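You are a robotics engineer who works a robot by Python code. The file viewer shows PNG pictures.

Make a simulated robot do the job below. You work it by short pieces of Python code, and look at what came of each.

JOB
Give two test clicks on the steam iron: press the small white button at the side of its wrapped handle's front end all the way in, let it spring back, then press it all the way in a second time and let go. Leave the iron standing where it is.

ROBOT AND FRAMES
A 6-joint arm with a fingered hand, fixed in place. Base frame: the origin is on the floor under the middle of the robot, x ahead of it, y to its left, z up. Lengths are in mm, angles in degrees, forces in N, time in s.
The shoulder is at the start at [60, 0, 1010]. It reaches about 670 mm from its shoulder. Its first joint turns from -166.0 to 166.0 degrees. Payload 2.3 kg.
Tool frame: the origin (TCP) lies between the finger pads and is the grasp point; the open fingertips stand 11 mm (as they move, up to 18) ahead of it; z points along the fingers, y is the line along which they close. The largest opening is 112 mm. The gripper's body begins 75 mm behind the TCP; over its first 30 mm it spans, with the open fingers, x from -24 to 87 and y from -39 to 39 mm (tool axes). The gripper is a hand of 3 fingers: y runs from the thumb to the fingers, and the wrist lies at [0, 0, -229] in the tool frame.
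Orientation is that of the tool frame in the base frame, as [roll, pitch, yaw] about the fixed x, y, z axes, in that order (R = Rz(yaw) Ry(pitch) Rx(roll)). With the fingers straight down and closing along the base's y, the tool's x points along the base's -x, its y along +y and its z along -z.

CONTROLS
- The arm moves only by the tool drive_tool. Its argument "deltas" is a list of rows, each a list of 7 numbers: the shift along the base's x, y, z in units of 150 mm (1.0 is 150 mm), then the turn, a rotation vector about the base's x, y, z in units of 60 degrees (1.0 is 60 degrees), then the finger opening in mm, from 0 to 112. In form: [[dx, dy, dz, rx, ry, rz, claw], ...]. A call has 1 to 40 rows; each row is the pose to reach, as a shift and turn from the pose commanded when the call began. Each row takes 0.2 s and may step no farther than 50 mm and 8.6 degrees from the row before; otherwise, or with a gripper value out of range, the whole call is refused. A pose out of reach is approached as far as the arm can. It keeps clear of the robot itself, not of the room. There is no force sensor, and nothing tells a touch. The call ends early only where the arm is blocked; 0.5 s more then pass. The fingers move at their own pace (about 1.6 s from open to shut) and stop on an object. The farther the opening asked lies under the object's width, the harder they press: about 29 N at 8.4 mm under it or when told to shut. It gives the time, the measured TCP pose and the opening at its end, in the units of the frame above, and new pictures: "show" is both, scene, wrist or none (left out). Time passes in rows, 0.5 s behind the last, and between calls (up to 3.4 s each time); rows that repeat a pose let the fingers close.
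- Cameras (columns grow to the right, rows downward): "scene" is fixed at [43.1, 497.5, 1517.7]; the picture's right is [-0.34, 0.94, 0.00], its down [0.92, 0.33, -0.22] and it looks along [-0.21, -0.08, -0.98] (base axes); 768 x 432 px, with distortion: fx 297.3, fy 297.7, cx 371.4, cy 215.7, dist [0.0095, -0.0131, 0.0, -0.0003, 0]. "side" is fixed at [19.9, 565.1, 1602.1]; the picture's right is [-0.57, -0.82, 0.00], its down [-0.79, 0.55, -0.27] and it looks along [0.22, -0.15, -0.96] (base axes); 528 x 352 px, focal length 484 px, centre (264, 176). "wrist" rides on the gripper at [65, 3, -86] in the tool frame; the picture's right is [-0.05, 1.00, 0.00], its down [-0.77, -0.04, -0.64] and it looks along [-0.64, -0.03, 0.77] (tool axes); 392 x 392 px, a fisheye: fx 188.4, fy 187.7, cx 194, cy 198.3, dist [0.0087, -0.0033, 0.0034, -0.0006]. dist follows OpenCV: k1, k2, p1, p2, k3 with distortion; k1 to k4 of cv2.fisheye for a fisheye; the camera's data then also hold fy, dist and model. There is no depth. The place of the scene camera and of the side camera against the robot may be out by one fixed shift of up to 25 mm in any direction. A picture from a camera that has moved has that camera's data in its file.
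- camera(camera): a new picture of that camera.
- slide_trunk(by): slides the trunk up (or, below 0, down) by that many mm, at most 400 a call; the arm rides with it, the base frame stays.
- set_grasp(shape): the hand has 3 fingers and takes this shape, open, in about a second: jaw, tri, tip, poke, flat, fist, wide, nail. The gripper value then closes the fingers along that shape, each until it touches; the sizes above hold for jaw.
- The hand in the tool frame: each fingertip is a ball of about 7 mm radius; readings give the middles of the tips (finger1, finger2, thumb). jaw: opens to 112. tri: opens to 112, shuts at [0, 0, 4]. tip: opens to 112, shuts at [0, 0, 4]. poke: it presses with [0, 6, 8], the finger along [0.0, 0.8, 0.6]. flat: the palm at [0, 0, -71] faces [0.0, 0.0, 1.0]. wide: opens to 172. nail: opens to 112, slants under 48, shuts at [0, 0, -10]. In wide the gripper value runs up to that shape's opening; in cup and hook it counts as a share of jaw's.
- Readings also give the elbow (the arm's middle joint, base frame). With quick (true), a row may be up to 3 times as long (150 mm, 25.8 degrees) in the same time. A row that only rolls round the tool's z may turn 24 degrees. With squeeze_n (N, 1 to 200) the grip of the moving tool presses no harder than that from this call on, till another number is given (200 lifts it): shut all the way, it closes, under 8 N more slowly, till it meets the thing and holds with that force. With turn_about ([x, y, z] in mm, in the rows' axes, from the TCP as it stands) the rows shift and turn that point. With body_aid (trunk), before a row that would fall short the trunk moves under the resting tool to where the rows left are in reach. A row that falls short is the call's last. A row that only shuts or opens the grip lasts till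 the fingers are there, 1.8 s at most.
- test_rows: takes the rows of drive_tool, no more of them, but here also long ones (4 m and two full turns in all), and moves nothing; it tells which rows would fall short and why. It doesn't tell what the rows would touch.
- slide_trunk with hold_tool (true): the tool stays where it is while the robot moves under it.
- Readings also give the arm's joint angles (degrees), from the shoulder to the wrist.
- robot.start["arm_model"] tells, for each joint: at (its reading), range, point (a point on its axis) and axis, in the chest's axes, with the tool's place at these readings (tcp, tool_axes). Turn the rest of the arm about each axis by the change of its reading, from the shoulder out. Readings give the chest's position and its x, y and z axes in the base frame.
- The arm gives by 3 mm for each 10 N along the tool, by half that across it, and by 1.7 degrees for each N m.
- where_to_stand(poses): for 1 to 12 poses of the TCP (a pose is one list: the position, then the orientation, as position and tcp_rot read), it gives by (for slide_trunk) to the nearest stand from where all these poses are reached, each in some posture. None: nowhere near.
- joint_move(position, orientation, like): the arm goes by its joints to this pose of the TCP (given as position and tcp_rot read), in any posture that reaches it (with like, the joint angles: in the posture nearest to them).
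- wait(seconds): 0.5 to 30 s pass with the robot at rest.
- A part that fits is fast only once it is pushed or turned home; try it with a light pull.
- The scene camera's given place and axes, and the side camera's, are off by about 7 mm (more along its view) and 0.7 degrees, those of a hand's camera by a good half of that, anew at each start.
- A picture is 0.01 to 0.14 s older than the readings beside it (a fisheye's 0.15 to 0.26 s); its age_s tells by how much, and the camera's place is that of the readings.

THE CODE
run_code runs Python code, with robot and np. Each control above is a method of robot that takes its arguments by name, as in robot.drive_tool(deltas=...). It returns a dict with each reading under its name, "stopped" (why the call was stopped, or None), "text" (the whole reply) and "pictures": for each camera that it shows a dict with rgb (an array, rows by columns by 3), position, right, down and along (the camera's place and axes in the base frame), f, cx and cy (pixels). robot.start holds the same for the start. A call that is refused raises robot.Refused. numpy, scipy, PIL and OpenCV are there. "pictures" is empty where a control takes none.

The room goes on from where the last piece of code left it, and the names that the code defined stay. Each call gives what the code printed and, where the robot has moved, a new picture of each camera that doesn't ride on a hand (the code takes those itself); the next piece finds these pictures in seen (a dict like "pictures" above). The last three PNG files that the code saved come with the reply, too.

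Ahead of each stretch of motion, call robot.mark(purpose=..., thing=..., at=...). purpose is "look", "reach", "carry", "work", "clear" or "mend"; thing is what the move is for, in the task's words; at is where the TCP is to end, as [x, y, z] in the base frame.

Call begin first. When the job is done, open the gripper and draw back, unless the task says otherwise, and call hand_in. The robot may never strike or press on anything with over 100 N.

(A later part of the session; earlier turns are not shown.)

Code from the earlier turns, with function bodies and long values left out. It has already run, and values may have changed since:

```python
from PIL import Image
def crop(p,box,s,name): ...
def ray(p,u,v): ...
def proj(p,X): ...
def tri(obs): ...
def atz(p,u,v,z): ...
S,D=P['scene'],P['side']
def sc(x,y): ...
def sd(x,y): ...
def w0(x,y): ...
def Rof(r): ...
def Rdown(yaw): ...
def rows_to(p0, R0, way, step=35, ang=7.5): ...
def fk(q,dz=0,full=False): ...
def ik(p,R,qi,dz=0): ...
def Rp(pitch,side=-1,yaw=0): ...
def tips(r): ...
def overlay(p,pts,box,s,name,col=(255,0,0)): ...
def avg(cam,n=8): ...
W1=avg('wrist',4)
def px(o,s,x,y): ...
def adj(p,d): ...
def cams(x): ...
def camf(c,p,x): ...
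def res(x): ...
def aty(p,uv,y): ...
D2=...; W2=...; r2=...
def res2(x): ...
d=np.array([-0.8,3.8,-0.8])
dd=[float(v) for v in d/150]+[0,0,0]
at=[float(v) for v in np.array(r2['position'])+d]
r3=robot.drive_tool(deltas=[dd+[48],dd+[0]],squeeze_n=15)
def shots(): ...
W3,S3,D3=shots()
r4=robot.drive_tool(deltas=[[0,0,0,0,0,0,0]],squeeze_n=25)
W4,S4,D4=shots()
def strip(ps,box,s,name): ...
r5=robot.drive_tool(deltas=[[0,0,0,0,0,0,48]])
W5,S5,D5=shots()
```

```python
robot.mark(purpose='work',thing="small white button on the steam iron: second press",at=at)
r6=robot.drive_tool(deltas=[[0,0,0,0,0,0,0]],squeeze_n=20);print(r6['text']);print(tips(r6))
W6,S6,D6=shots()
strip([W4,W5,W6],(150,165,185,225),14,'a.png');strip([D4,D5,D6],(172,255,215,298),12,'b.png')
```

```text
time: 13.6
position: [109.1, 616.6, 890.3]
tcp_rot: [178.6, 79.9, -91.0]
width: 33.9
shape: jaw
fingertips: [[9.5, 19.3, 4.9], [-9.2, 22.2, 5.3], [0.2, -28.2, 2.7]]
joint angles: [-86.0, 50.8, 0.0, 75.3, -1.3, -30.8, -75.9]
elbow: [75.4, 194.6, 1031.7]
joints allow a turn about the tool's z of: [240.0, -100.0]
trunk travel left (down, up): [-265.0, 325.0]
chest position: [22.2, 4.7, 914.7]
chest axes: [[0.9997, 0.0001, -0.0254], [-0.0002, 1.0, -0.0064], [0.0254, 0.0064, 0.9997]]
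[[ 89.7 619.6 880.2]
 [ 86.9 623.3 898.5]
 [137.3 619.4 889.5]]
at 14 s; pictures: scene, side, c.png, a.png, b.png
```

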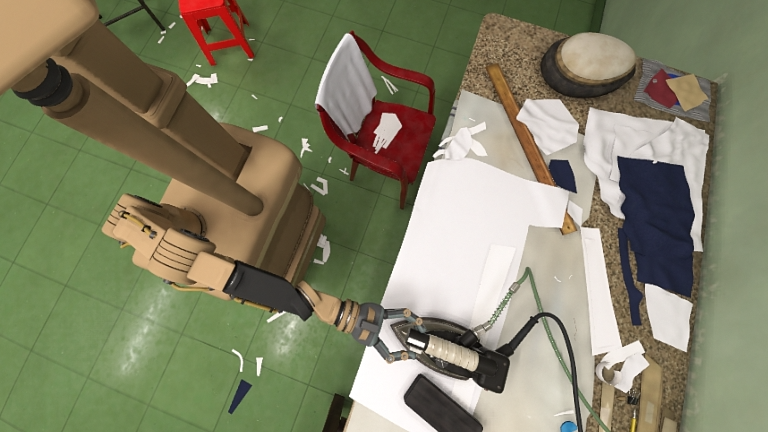

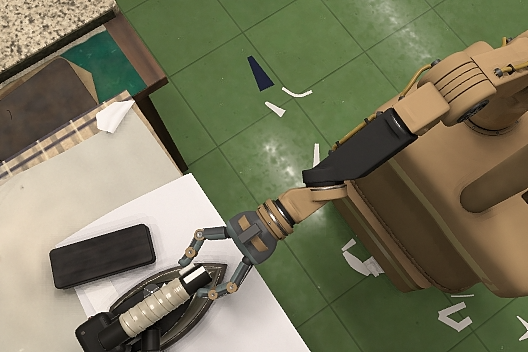

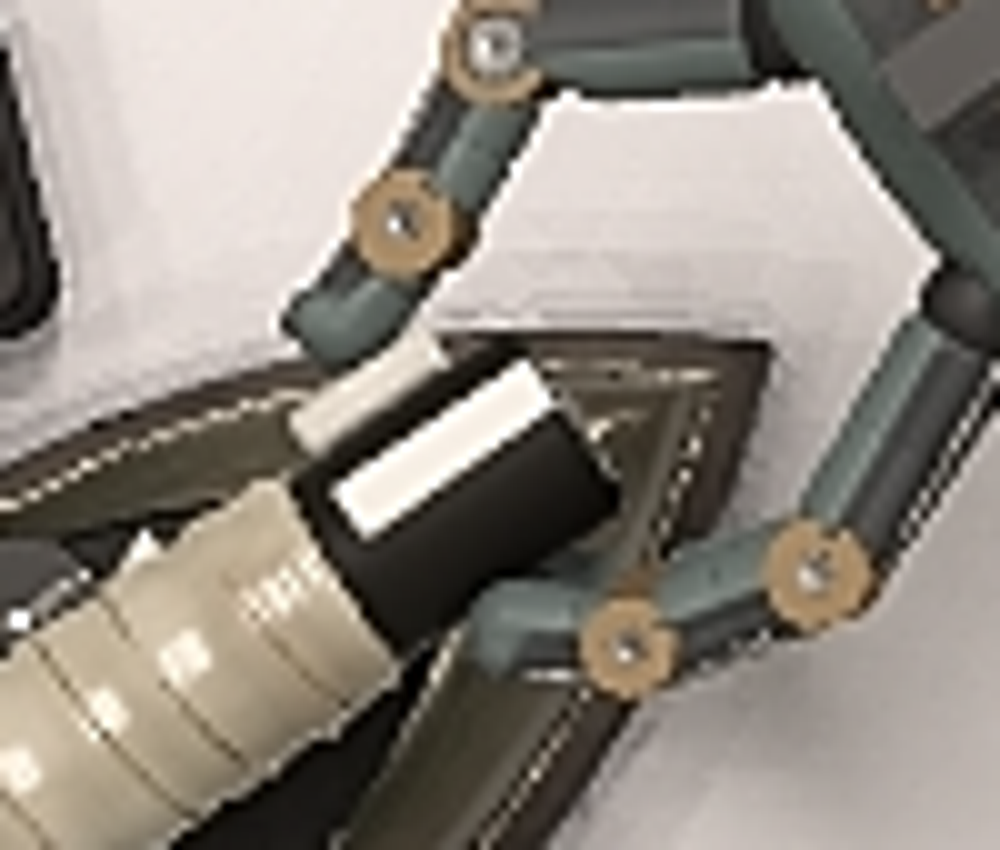

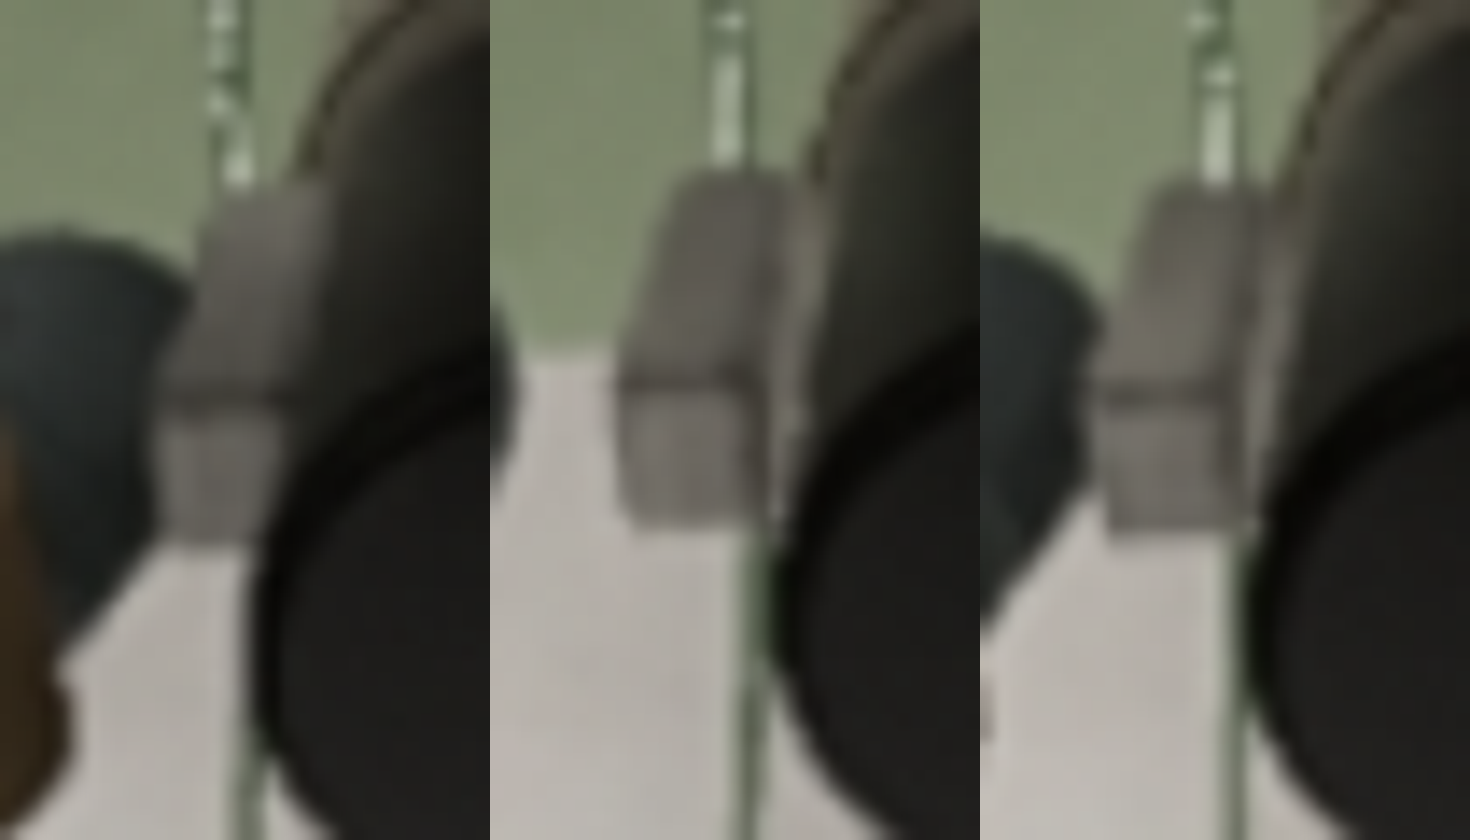

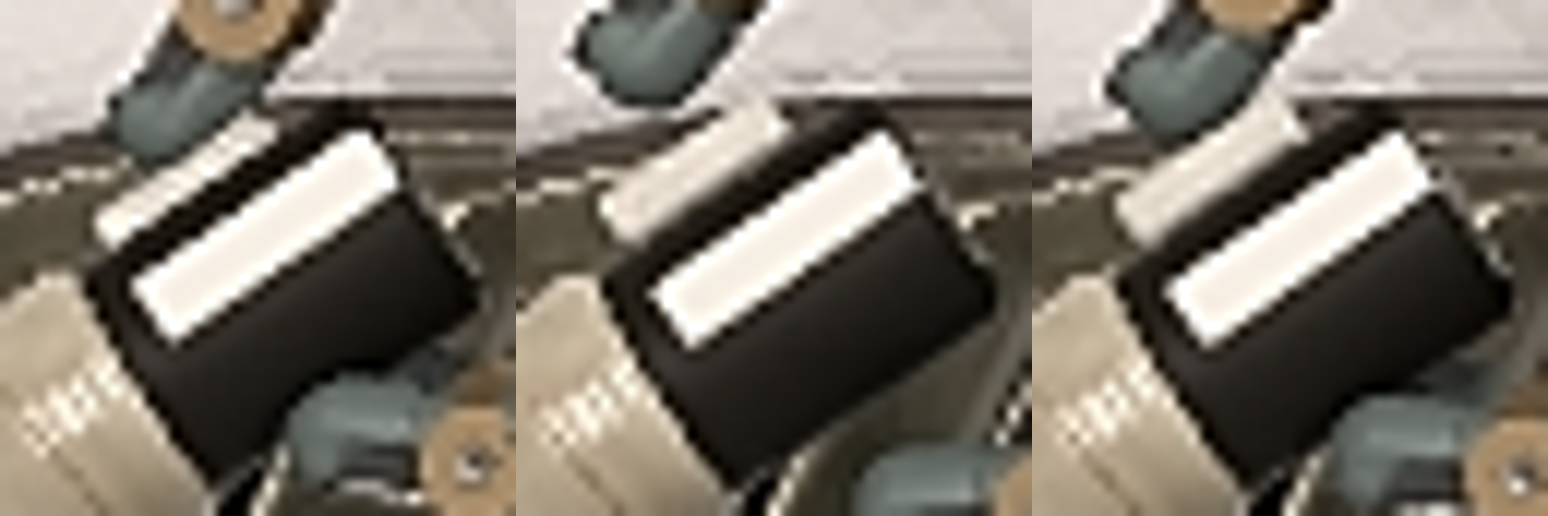

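```python
Wb=avg('wrist',2)
r7=robot.drive_tool(deltas=[[0,0,0,0,0,0,0]]*2,squeeze_n=25);print(r7['text']);print(tips(r7))
W7,S7,D7=shots()
strip([W4,Wb,W7],(150,165,185,225),14,'a.png');strip([D4,D6,D7],(172,255,215,298),12,'b.png')
```

```text
time: 14.5
position: [108.3, 615.7, 889.6]
tcp_rot: [178.9, 79.9, -90.7]
width: 29.7
shape: jaw
fingertips: [[10.2, 15.4, 4.8], [-9.5, 19.6, 3.3], [-0.8, -24.1, 3.3]]
joint angles: [-86.0, 50.7, 0.0, 75.4, -1.3, -31.0, -75.9]
elbow: [75.4, 194.6, 1031.7]
joints allow a turn about the tool's z of: [240.0, -100.0]
trunk travel left (down, up): [-265.0, 325.0]
chest position: [23.5, 6.2, 913.4]
chest axes: [[0.9997, 0.0001, -0.0253], [-0.0003, 1.0, -0.0073], [0.0253, 0.0073, 0.9997]]
[[ 92.8 618.5 878.8]
 [ 88.7 620.5 898.4]
 [132.4 619.3 889.7]]
at 15 s; pictures: scene, side, c.png, a.png, b.png
```

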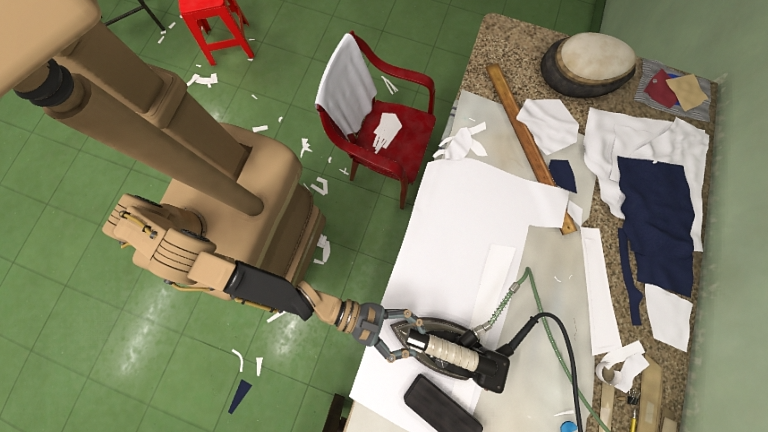

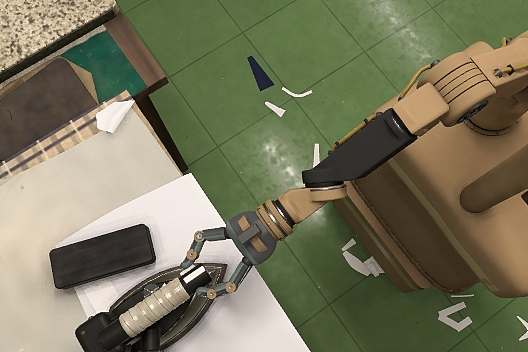

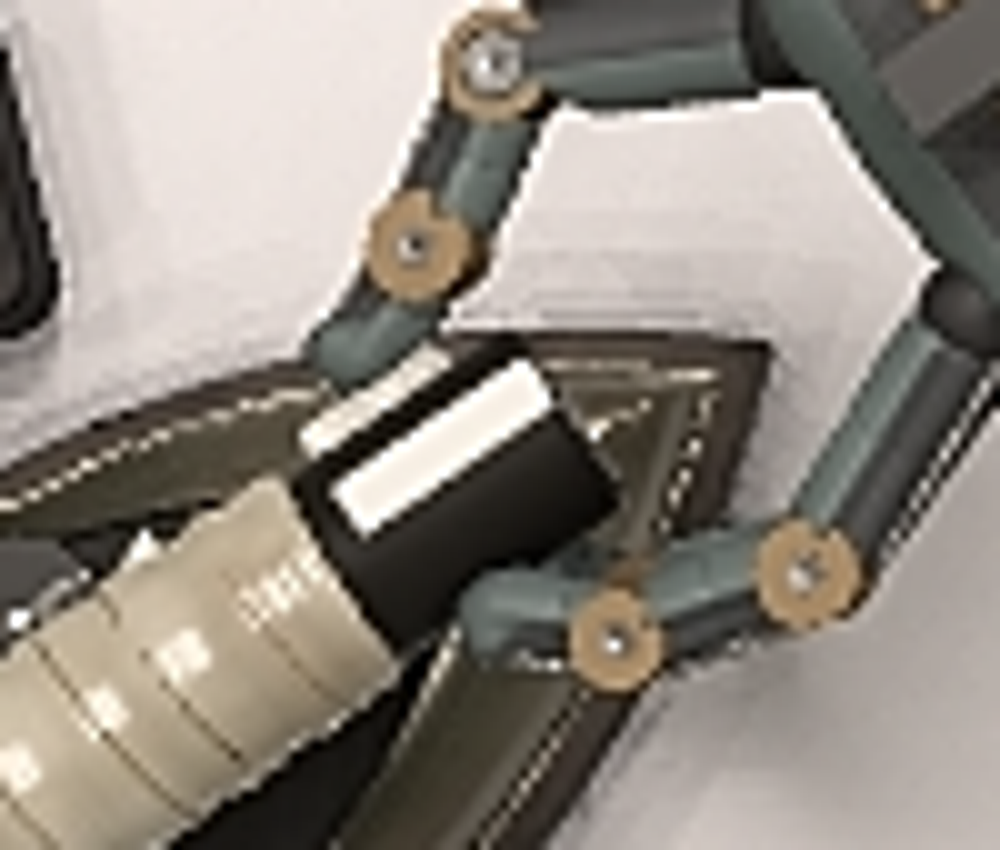

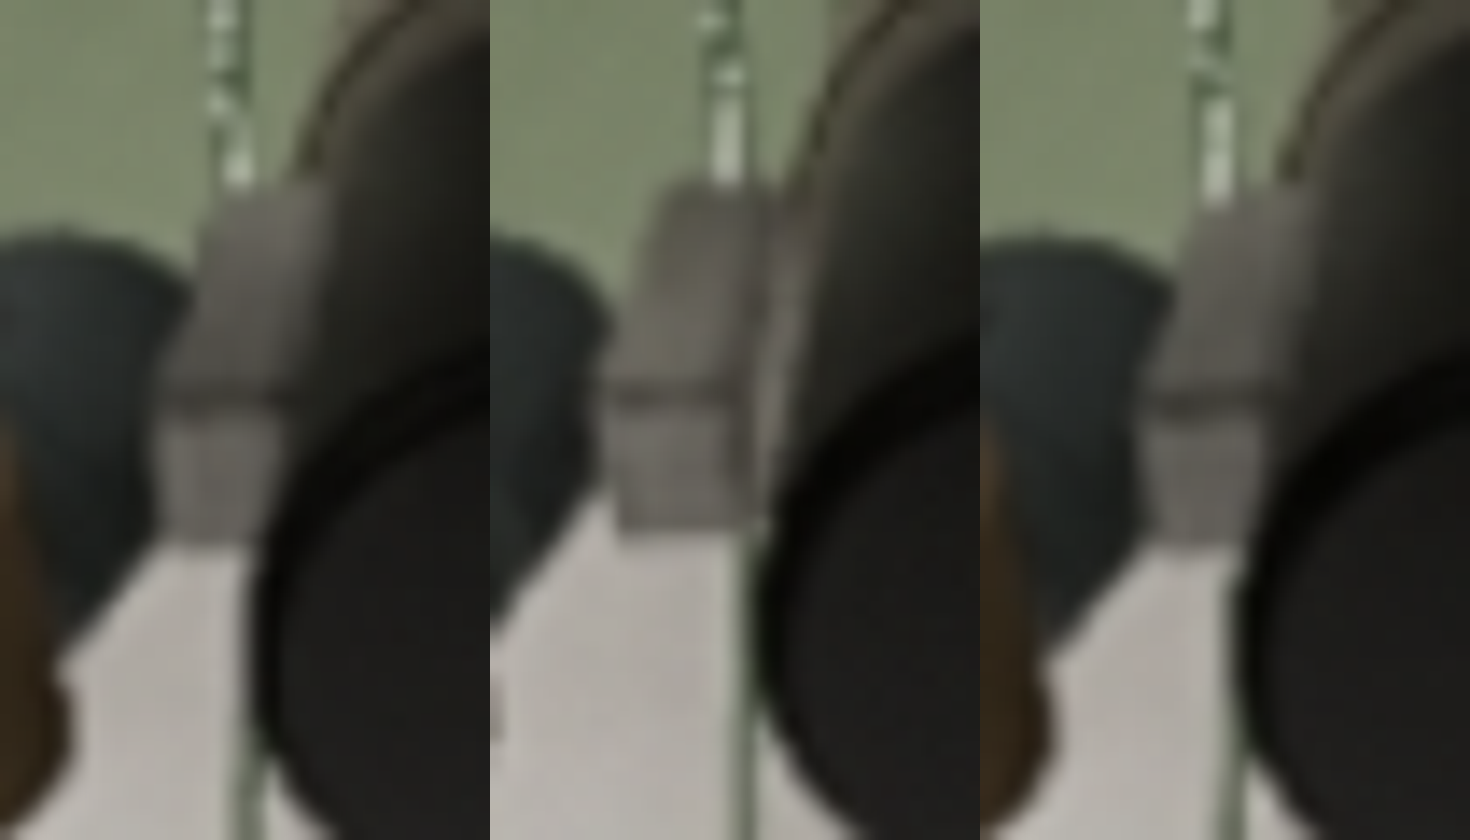

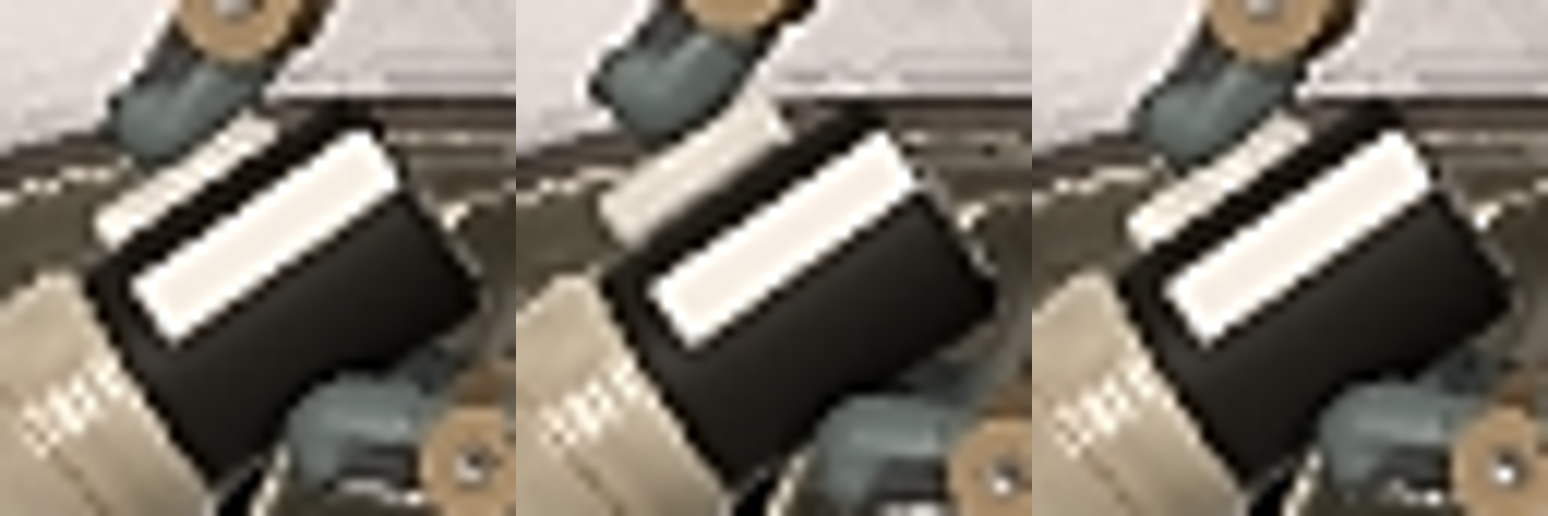

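```python
def edge(p,v0,v1,u0,u1,sign):
    g=p['rgb'].astype(float).mean(2)[v0:v1].mean(0);dg=sign*np.diff(g)[u0:u1]
    k=dg.argmax();a=max(k-2,0);wv=np.clip(dg[a:k+3],0,None)
    return u0+.5+(wv*np.arange(a,a+len(wv))).sum()/wv.sum()
for nm,p in dict(p1_15N=W3,p1_25N=W4,touch=Wb,p2=W7).items():
    b=edge(p,195,199,154,165,1);h=edge(p,210,214,163,173,-1);print(nm,round(b,2),round(h,2),'stands out px',round(h-b,2))
```

```text
p1_15N 160.5 166.76 stands out px 6.25
p1_25N 160.5 166.99 stands out px 6.49
touch 157.14 167.76 stands out px 10.62
p2 160.93 167.3 stands out px 6.37
at 15 s; pictures: none, as the robot has not moved
```

```python
d=np.array([0,-115,25.])
robot.mark(purpose='clear',thing="steam iron",at=[float(v) for v in np.array(at)+d])
rows=[[0,0,0,0,0,0,50]]+[[float(v) for v in d*t/150]+[0,0,0,wd] for t,wd in zip([.08,.27,.52,.77,.93,1],[64,78,92,106,112,112])]
t=robot.test_rows(deltas=rows);print(t['text'])
if 'would fall short: row' not in t['text']:
    r8=robot.drive_tool(deltas=rows);print(r8['text'])
    W8=avg('wrist',3);S8=avg('scene',2);D8=avg('side',2)
    strip([S,S8],(380,290,540,432),4,'a.png');strip([D,D8],(160,245,235,310),9,'b.png');strip([W1,W8],(160,110,230,195),8,'c.png')
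```

```text
every row is in reach
fingertips at the last pose, as now bent (base frame): [[95.0, 502.0, 905.0], [90.0, 505.0, 925.0], [134.0, 503.0, 915.0]]
time: 17.2
position: [112.4, 499.7, 915.9]
tcp_rot: [178.5, 79.9, -91.0]
width: 111.7
shape: jaw
fingertips: [[10.9, 63.6, 4.7], [-8.9, 61.4, 4.9], [0.0, -63.2, 3.7]]
joint angles: [-83.9, 23.9, 0.0, 119.2, 4.5, -50.8, -72.5]
elbow: [70.8, 121.0, 1109.5]
joints allow a turn about the tool's z of: [240.0, -100.0]
trunk travel left (down, up): [-265.0, 325.0]
chest position: [23.5, 4.0, 914.2]
chest axes: [[0.9997, 0.0, -0.0255], [-0.0001, 1.0, -0.0055], [0.0255, 0.0055, 0.9997]]
at 17 s; pictures: scene, side, a.png, b.png, c.png
```

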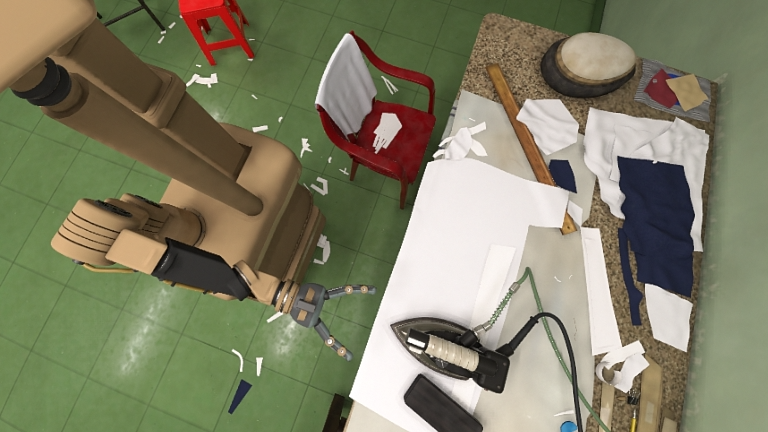

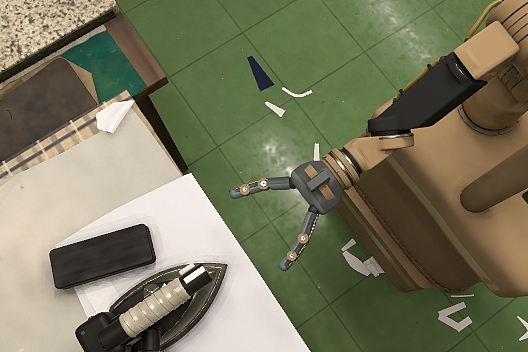

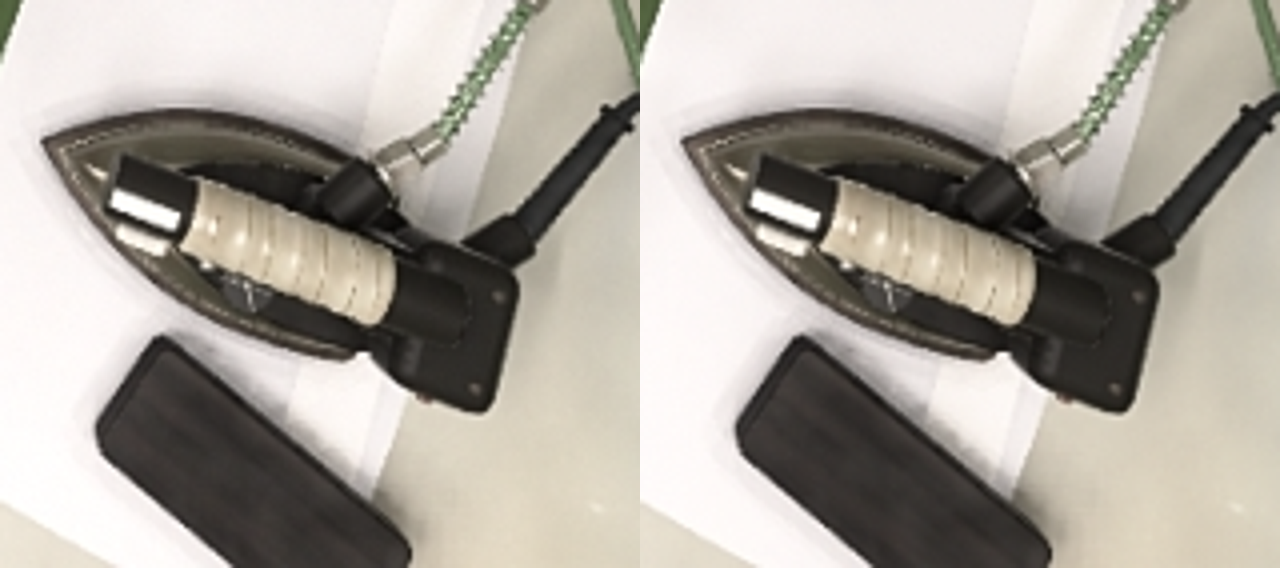

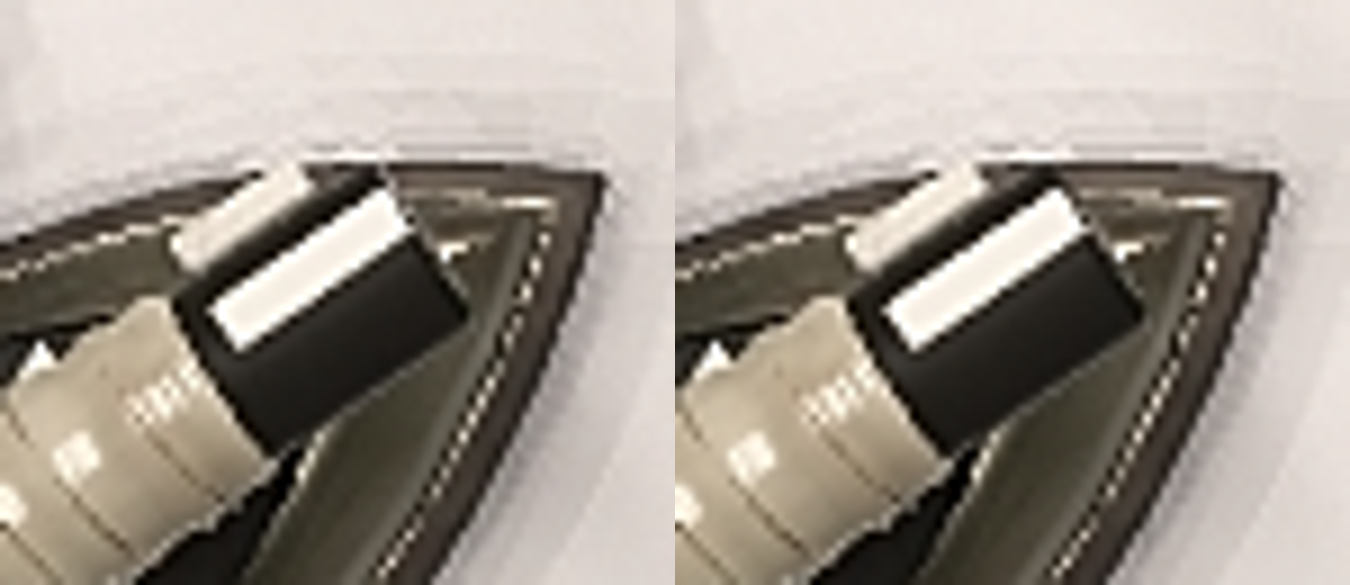

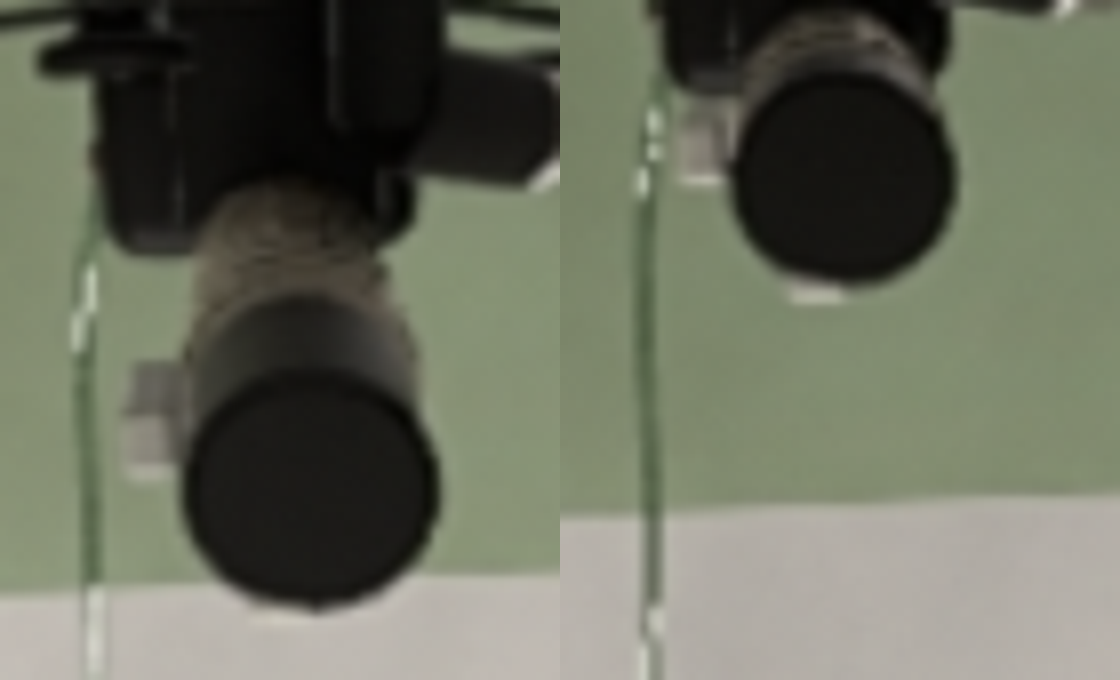

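Request:
hand_in()

```text
Handed in.
```

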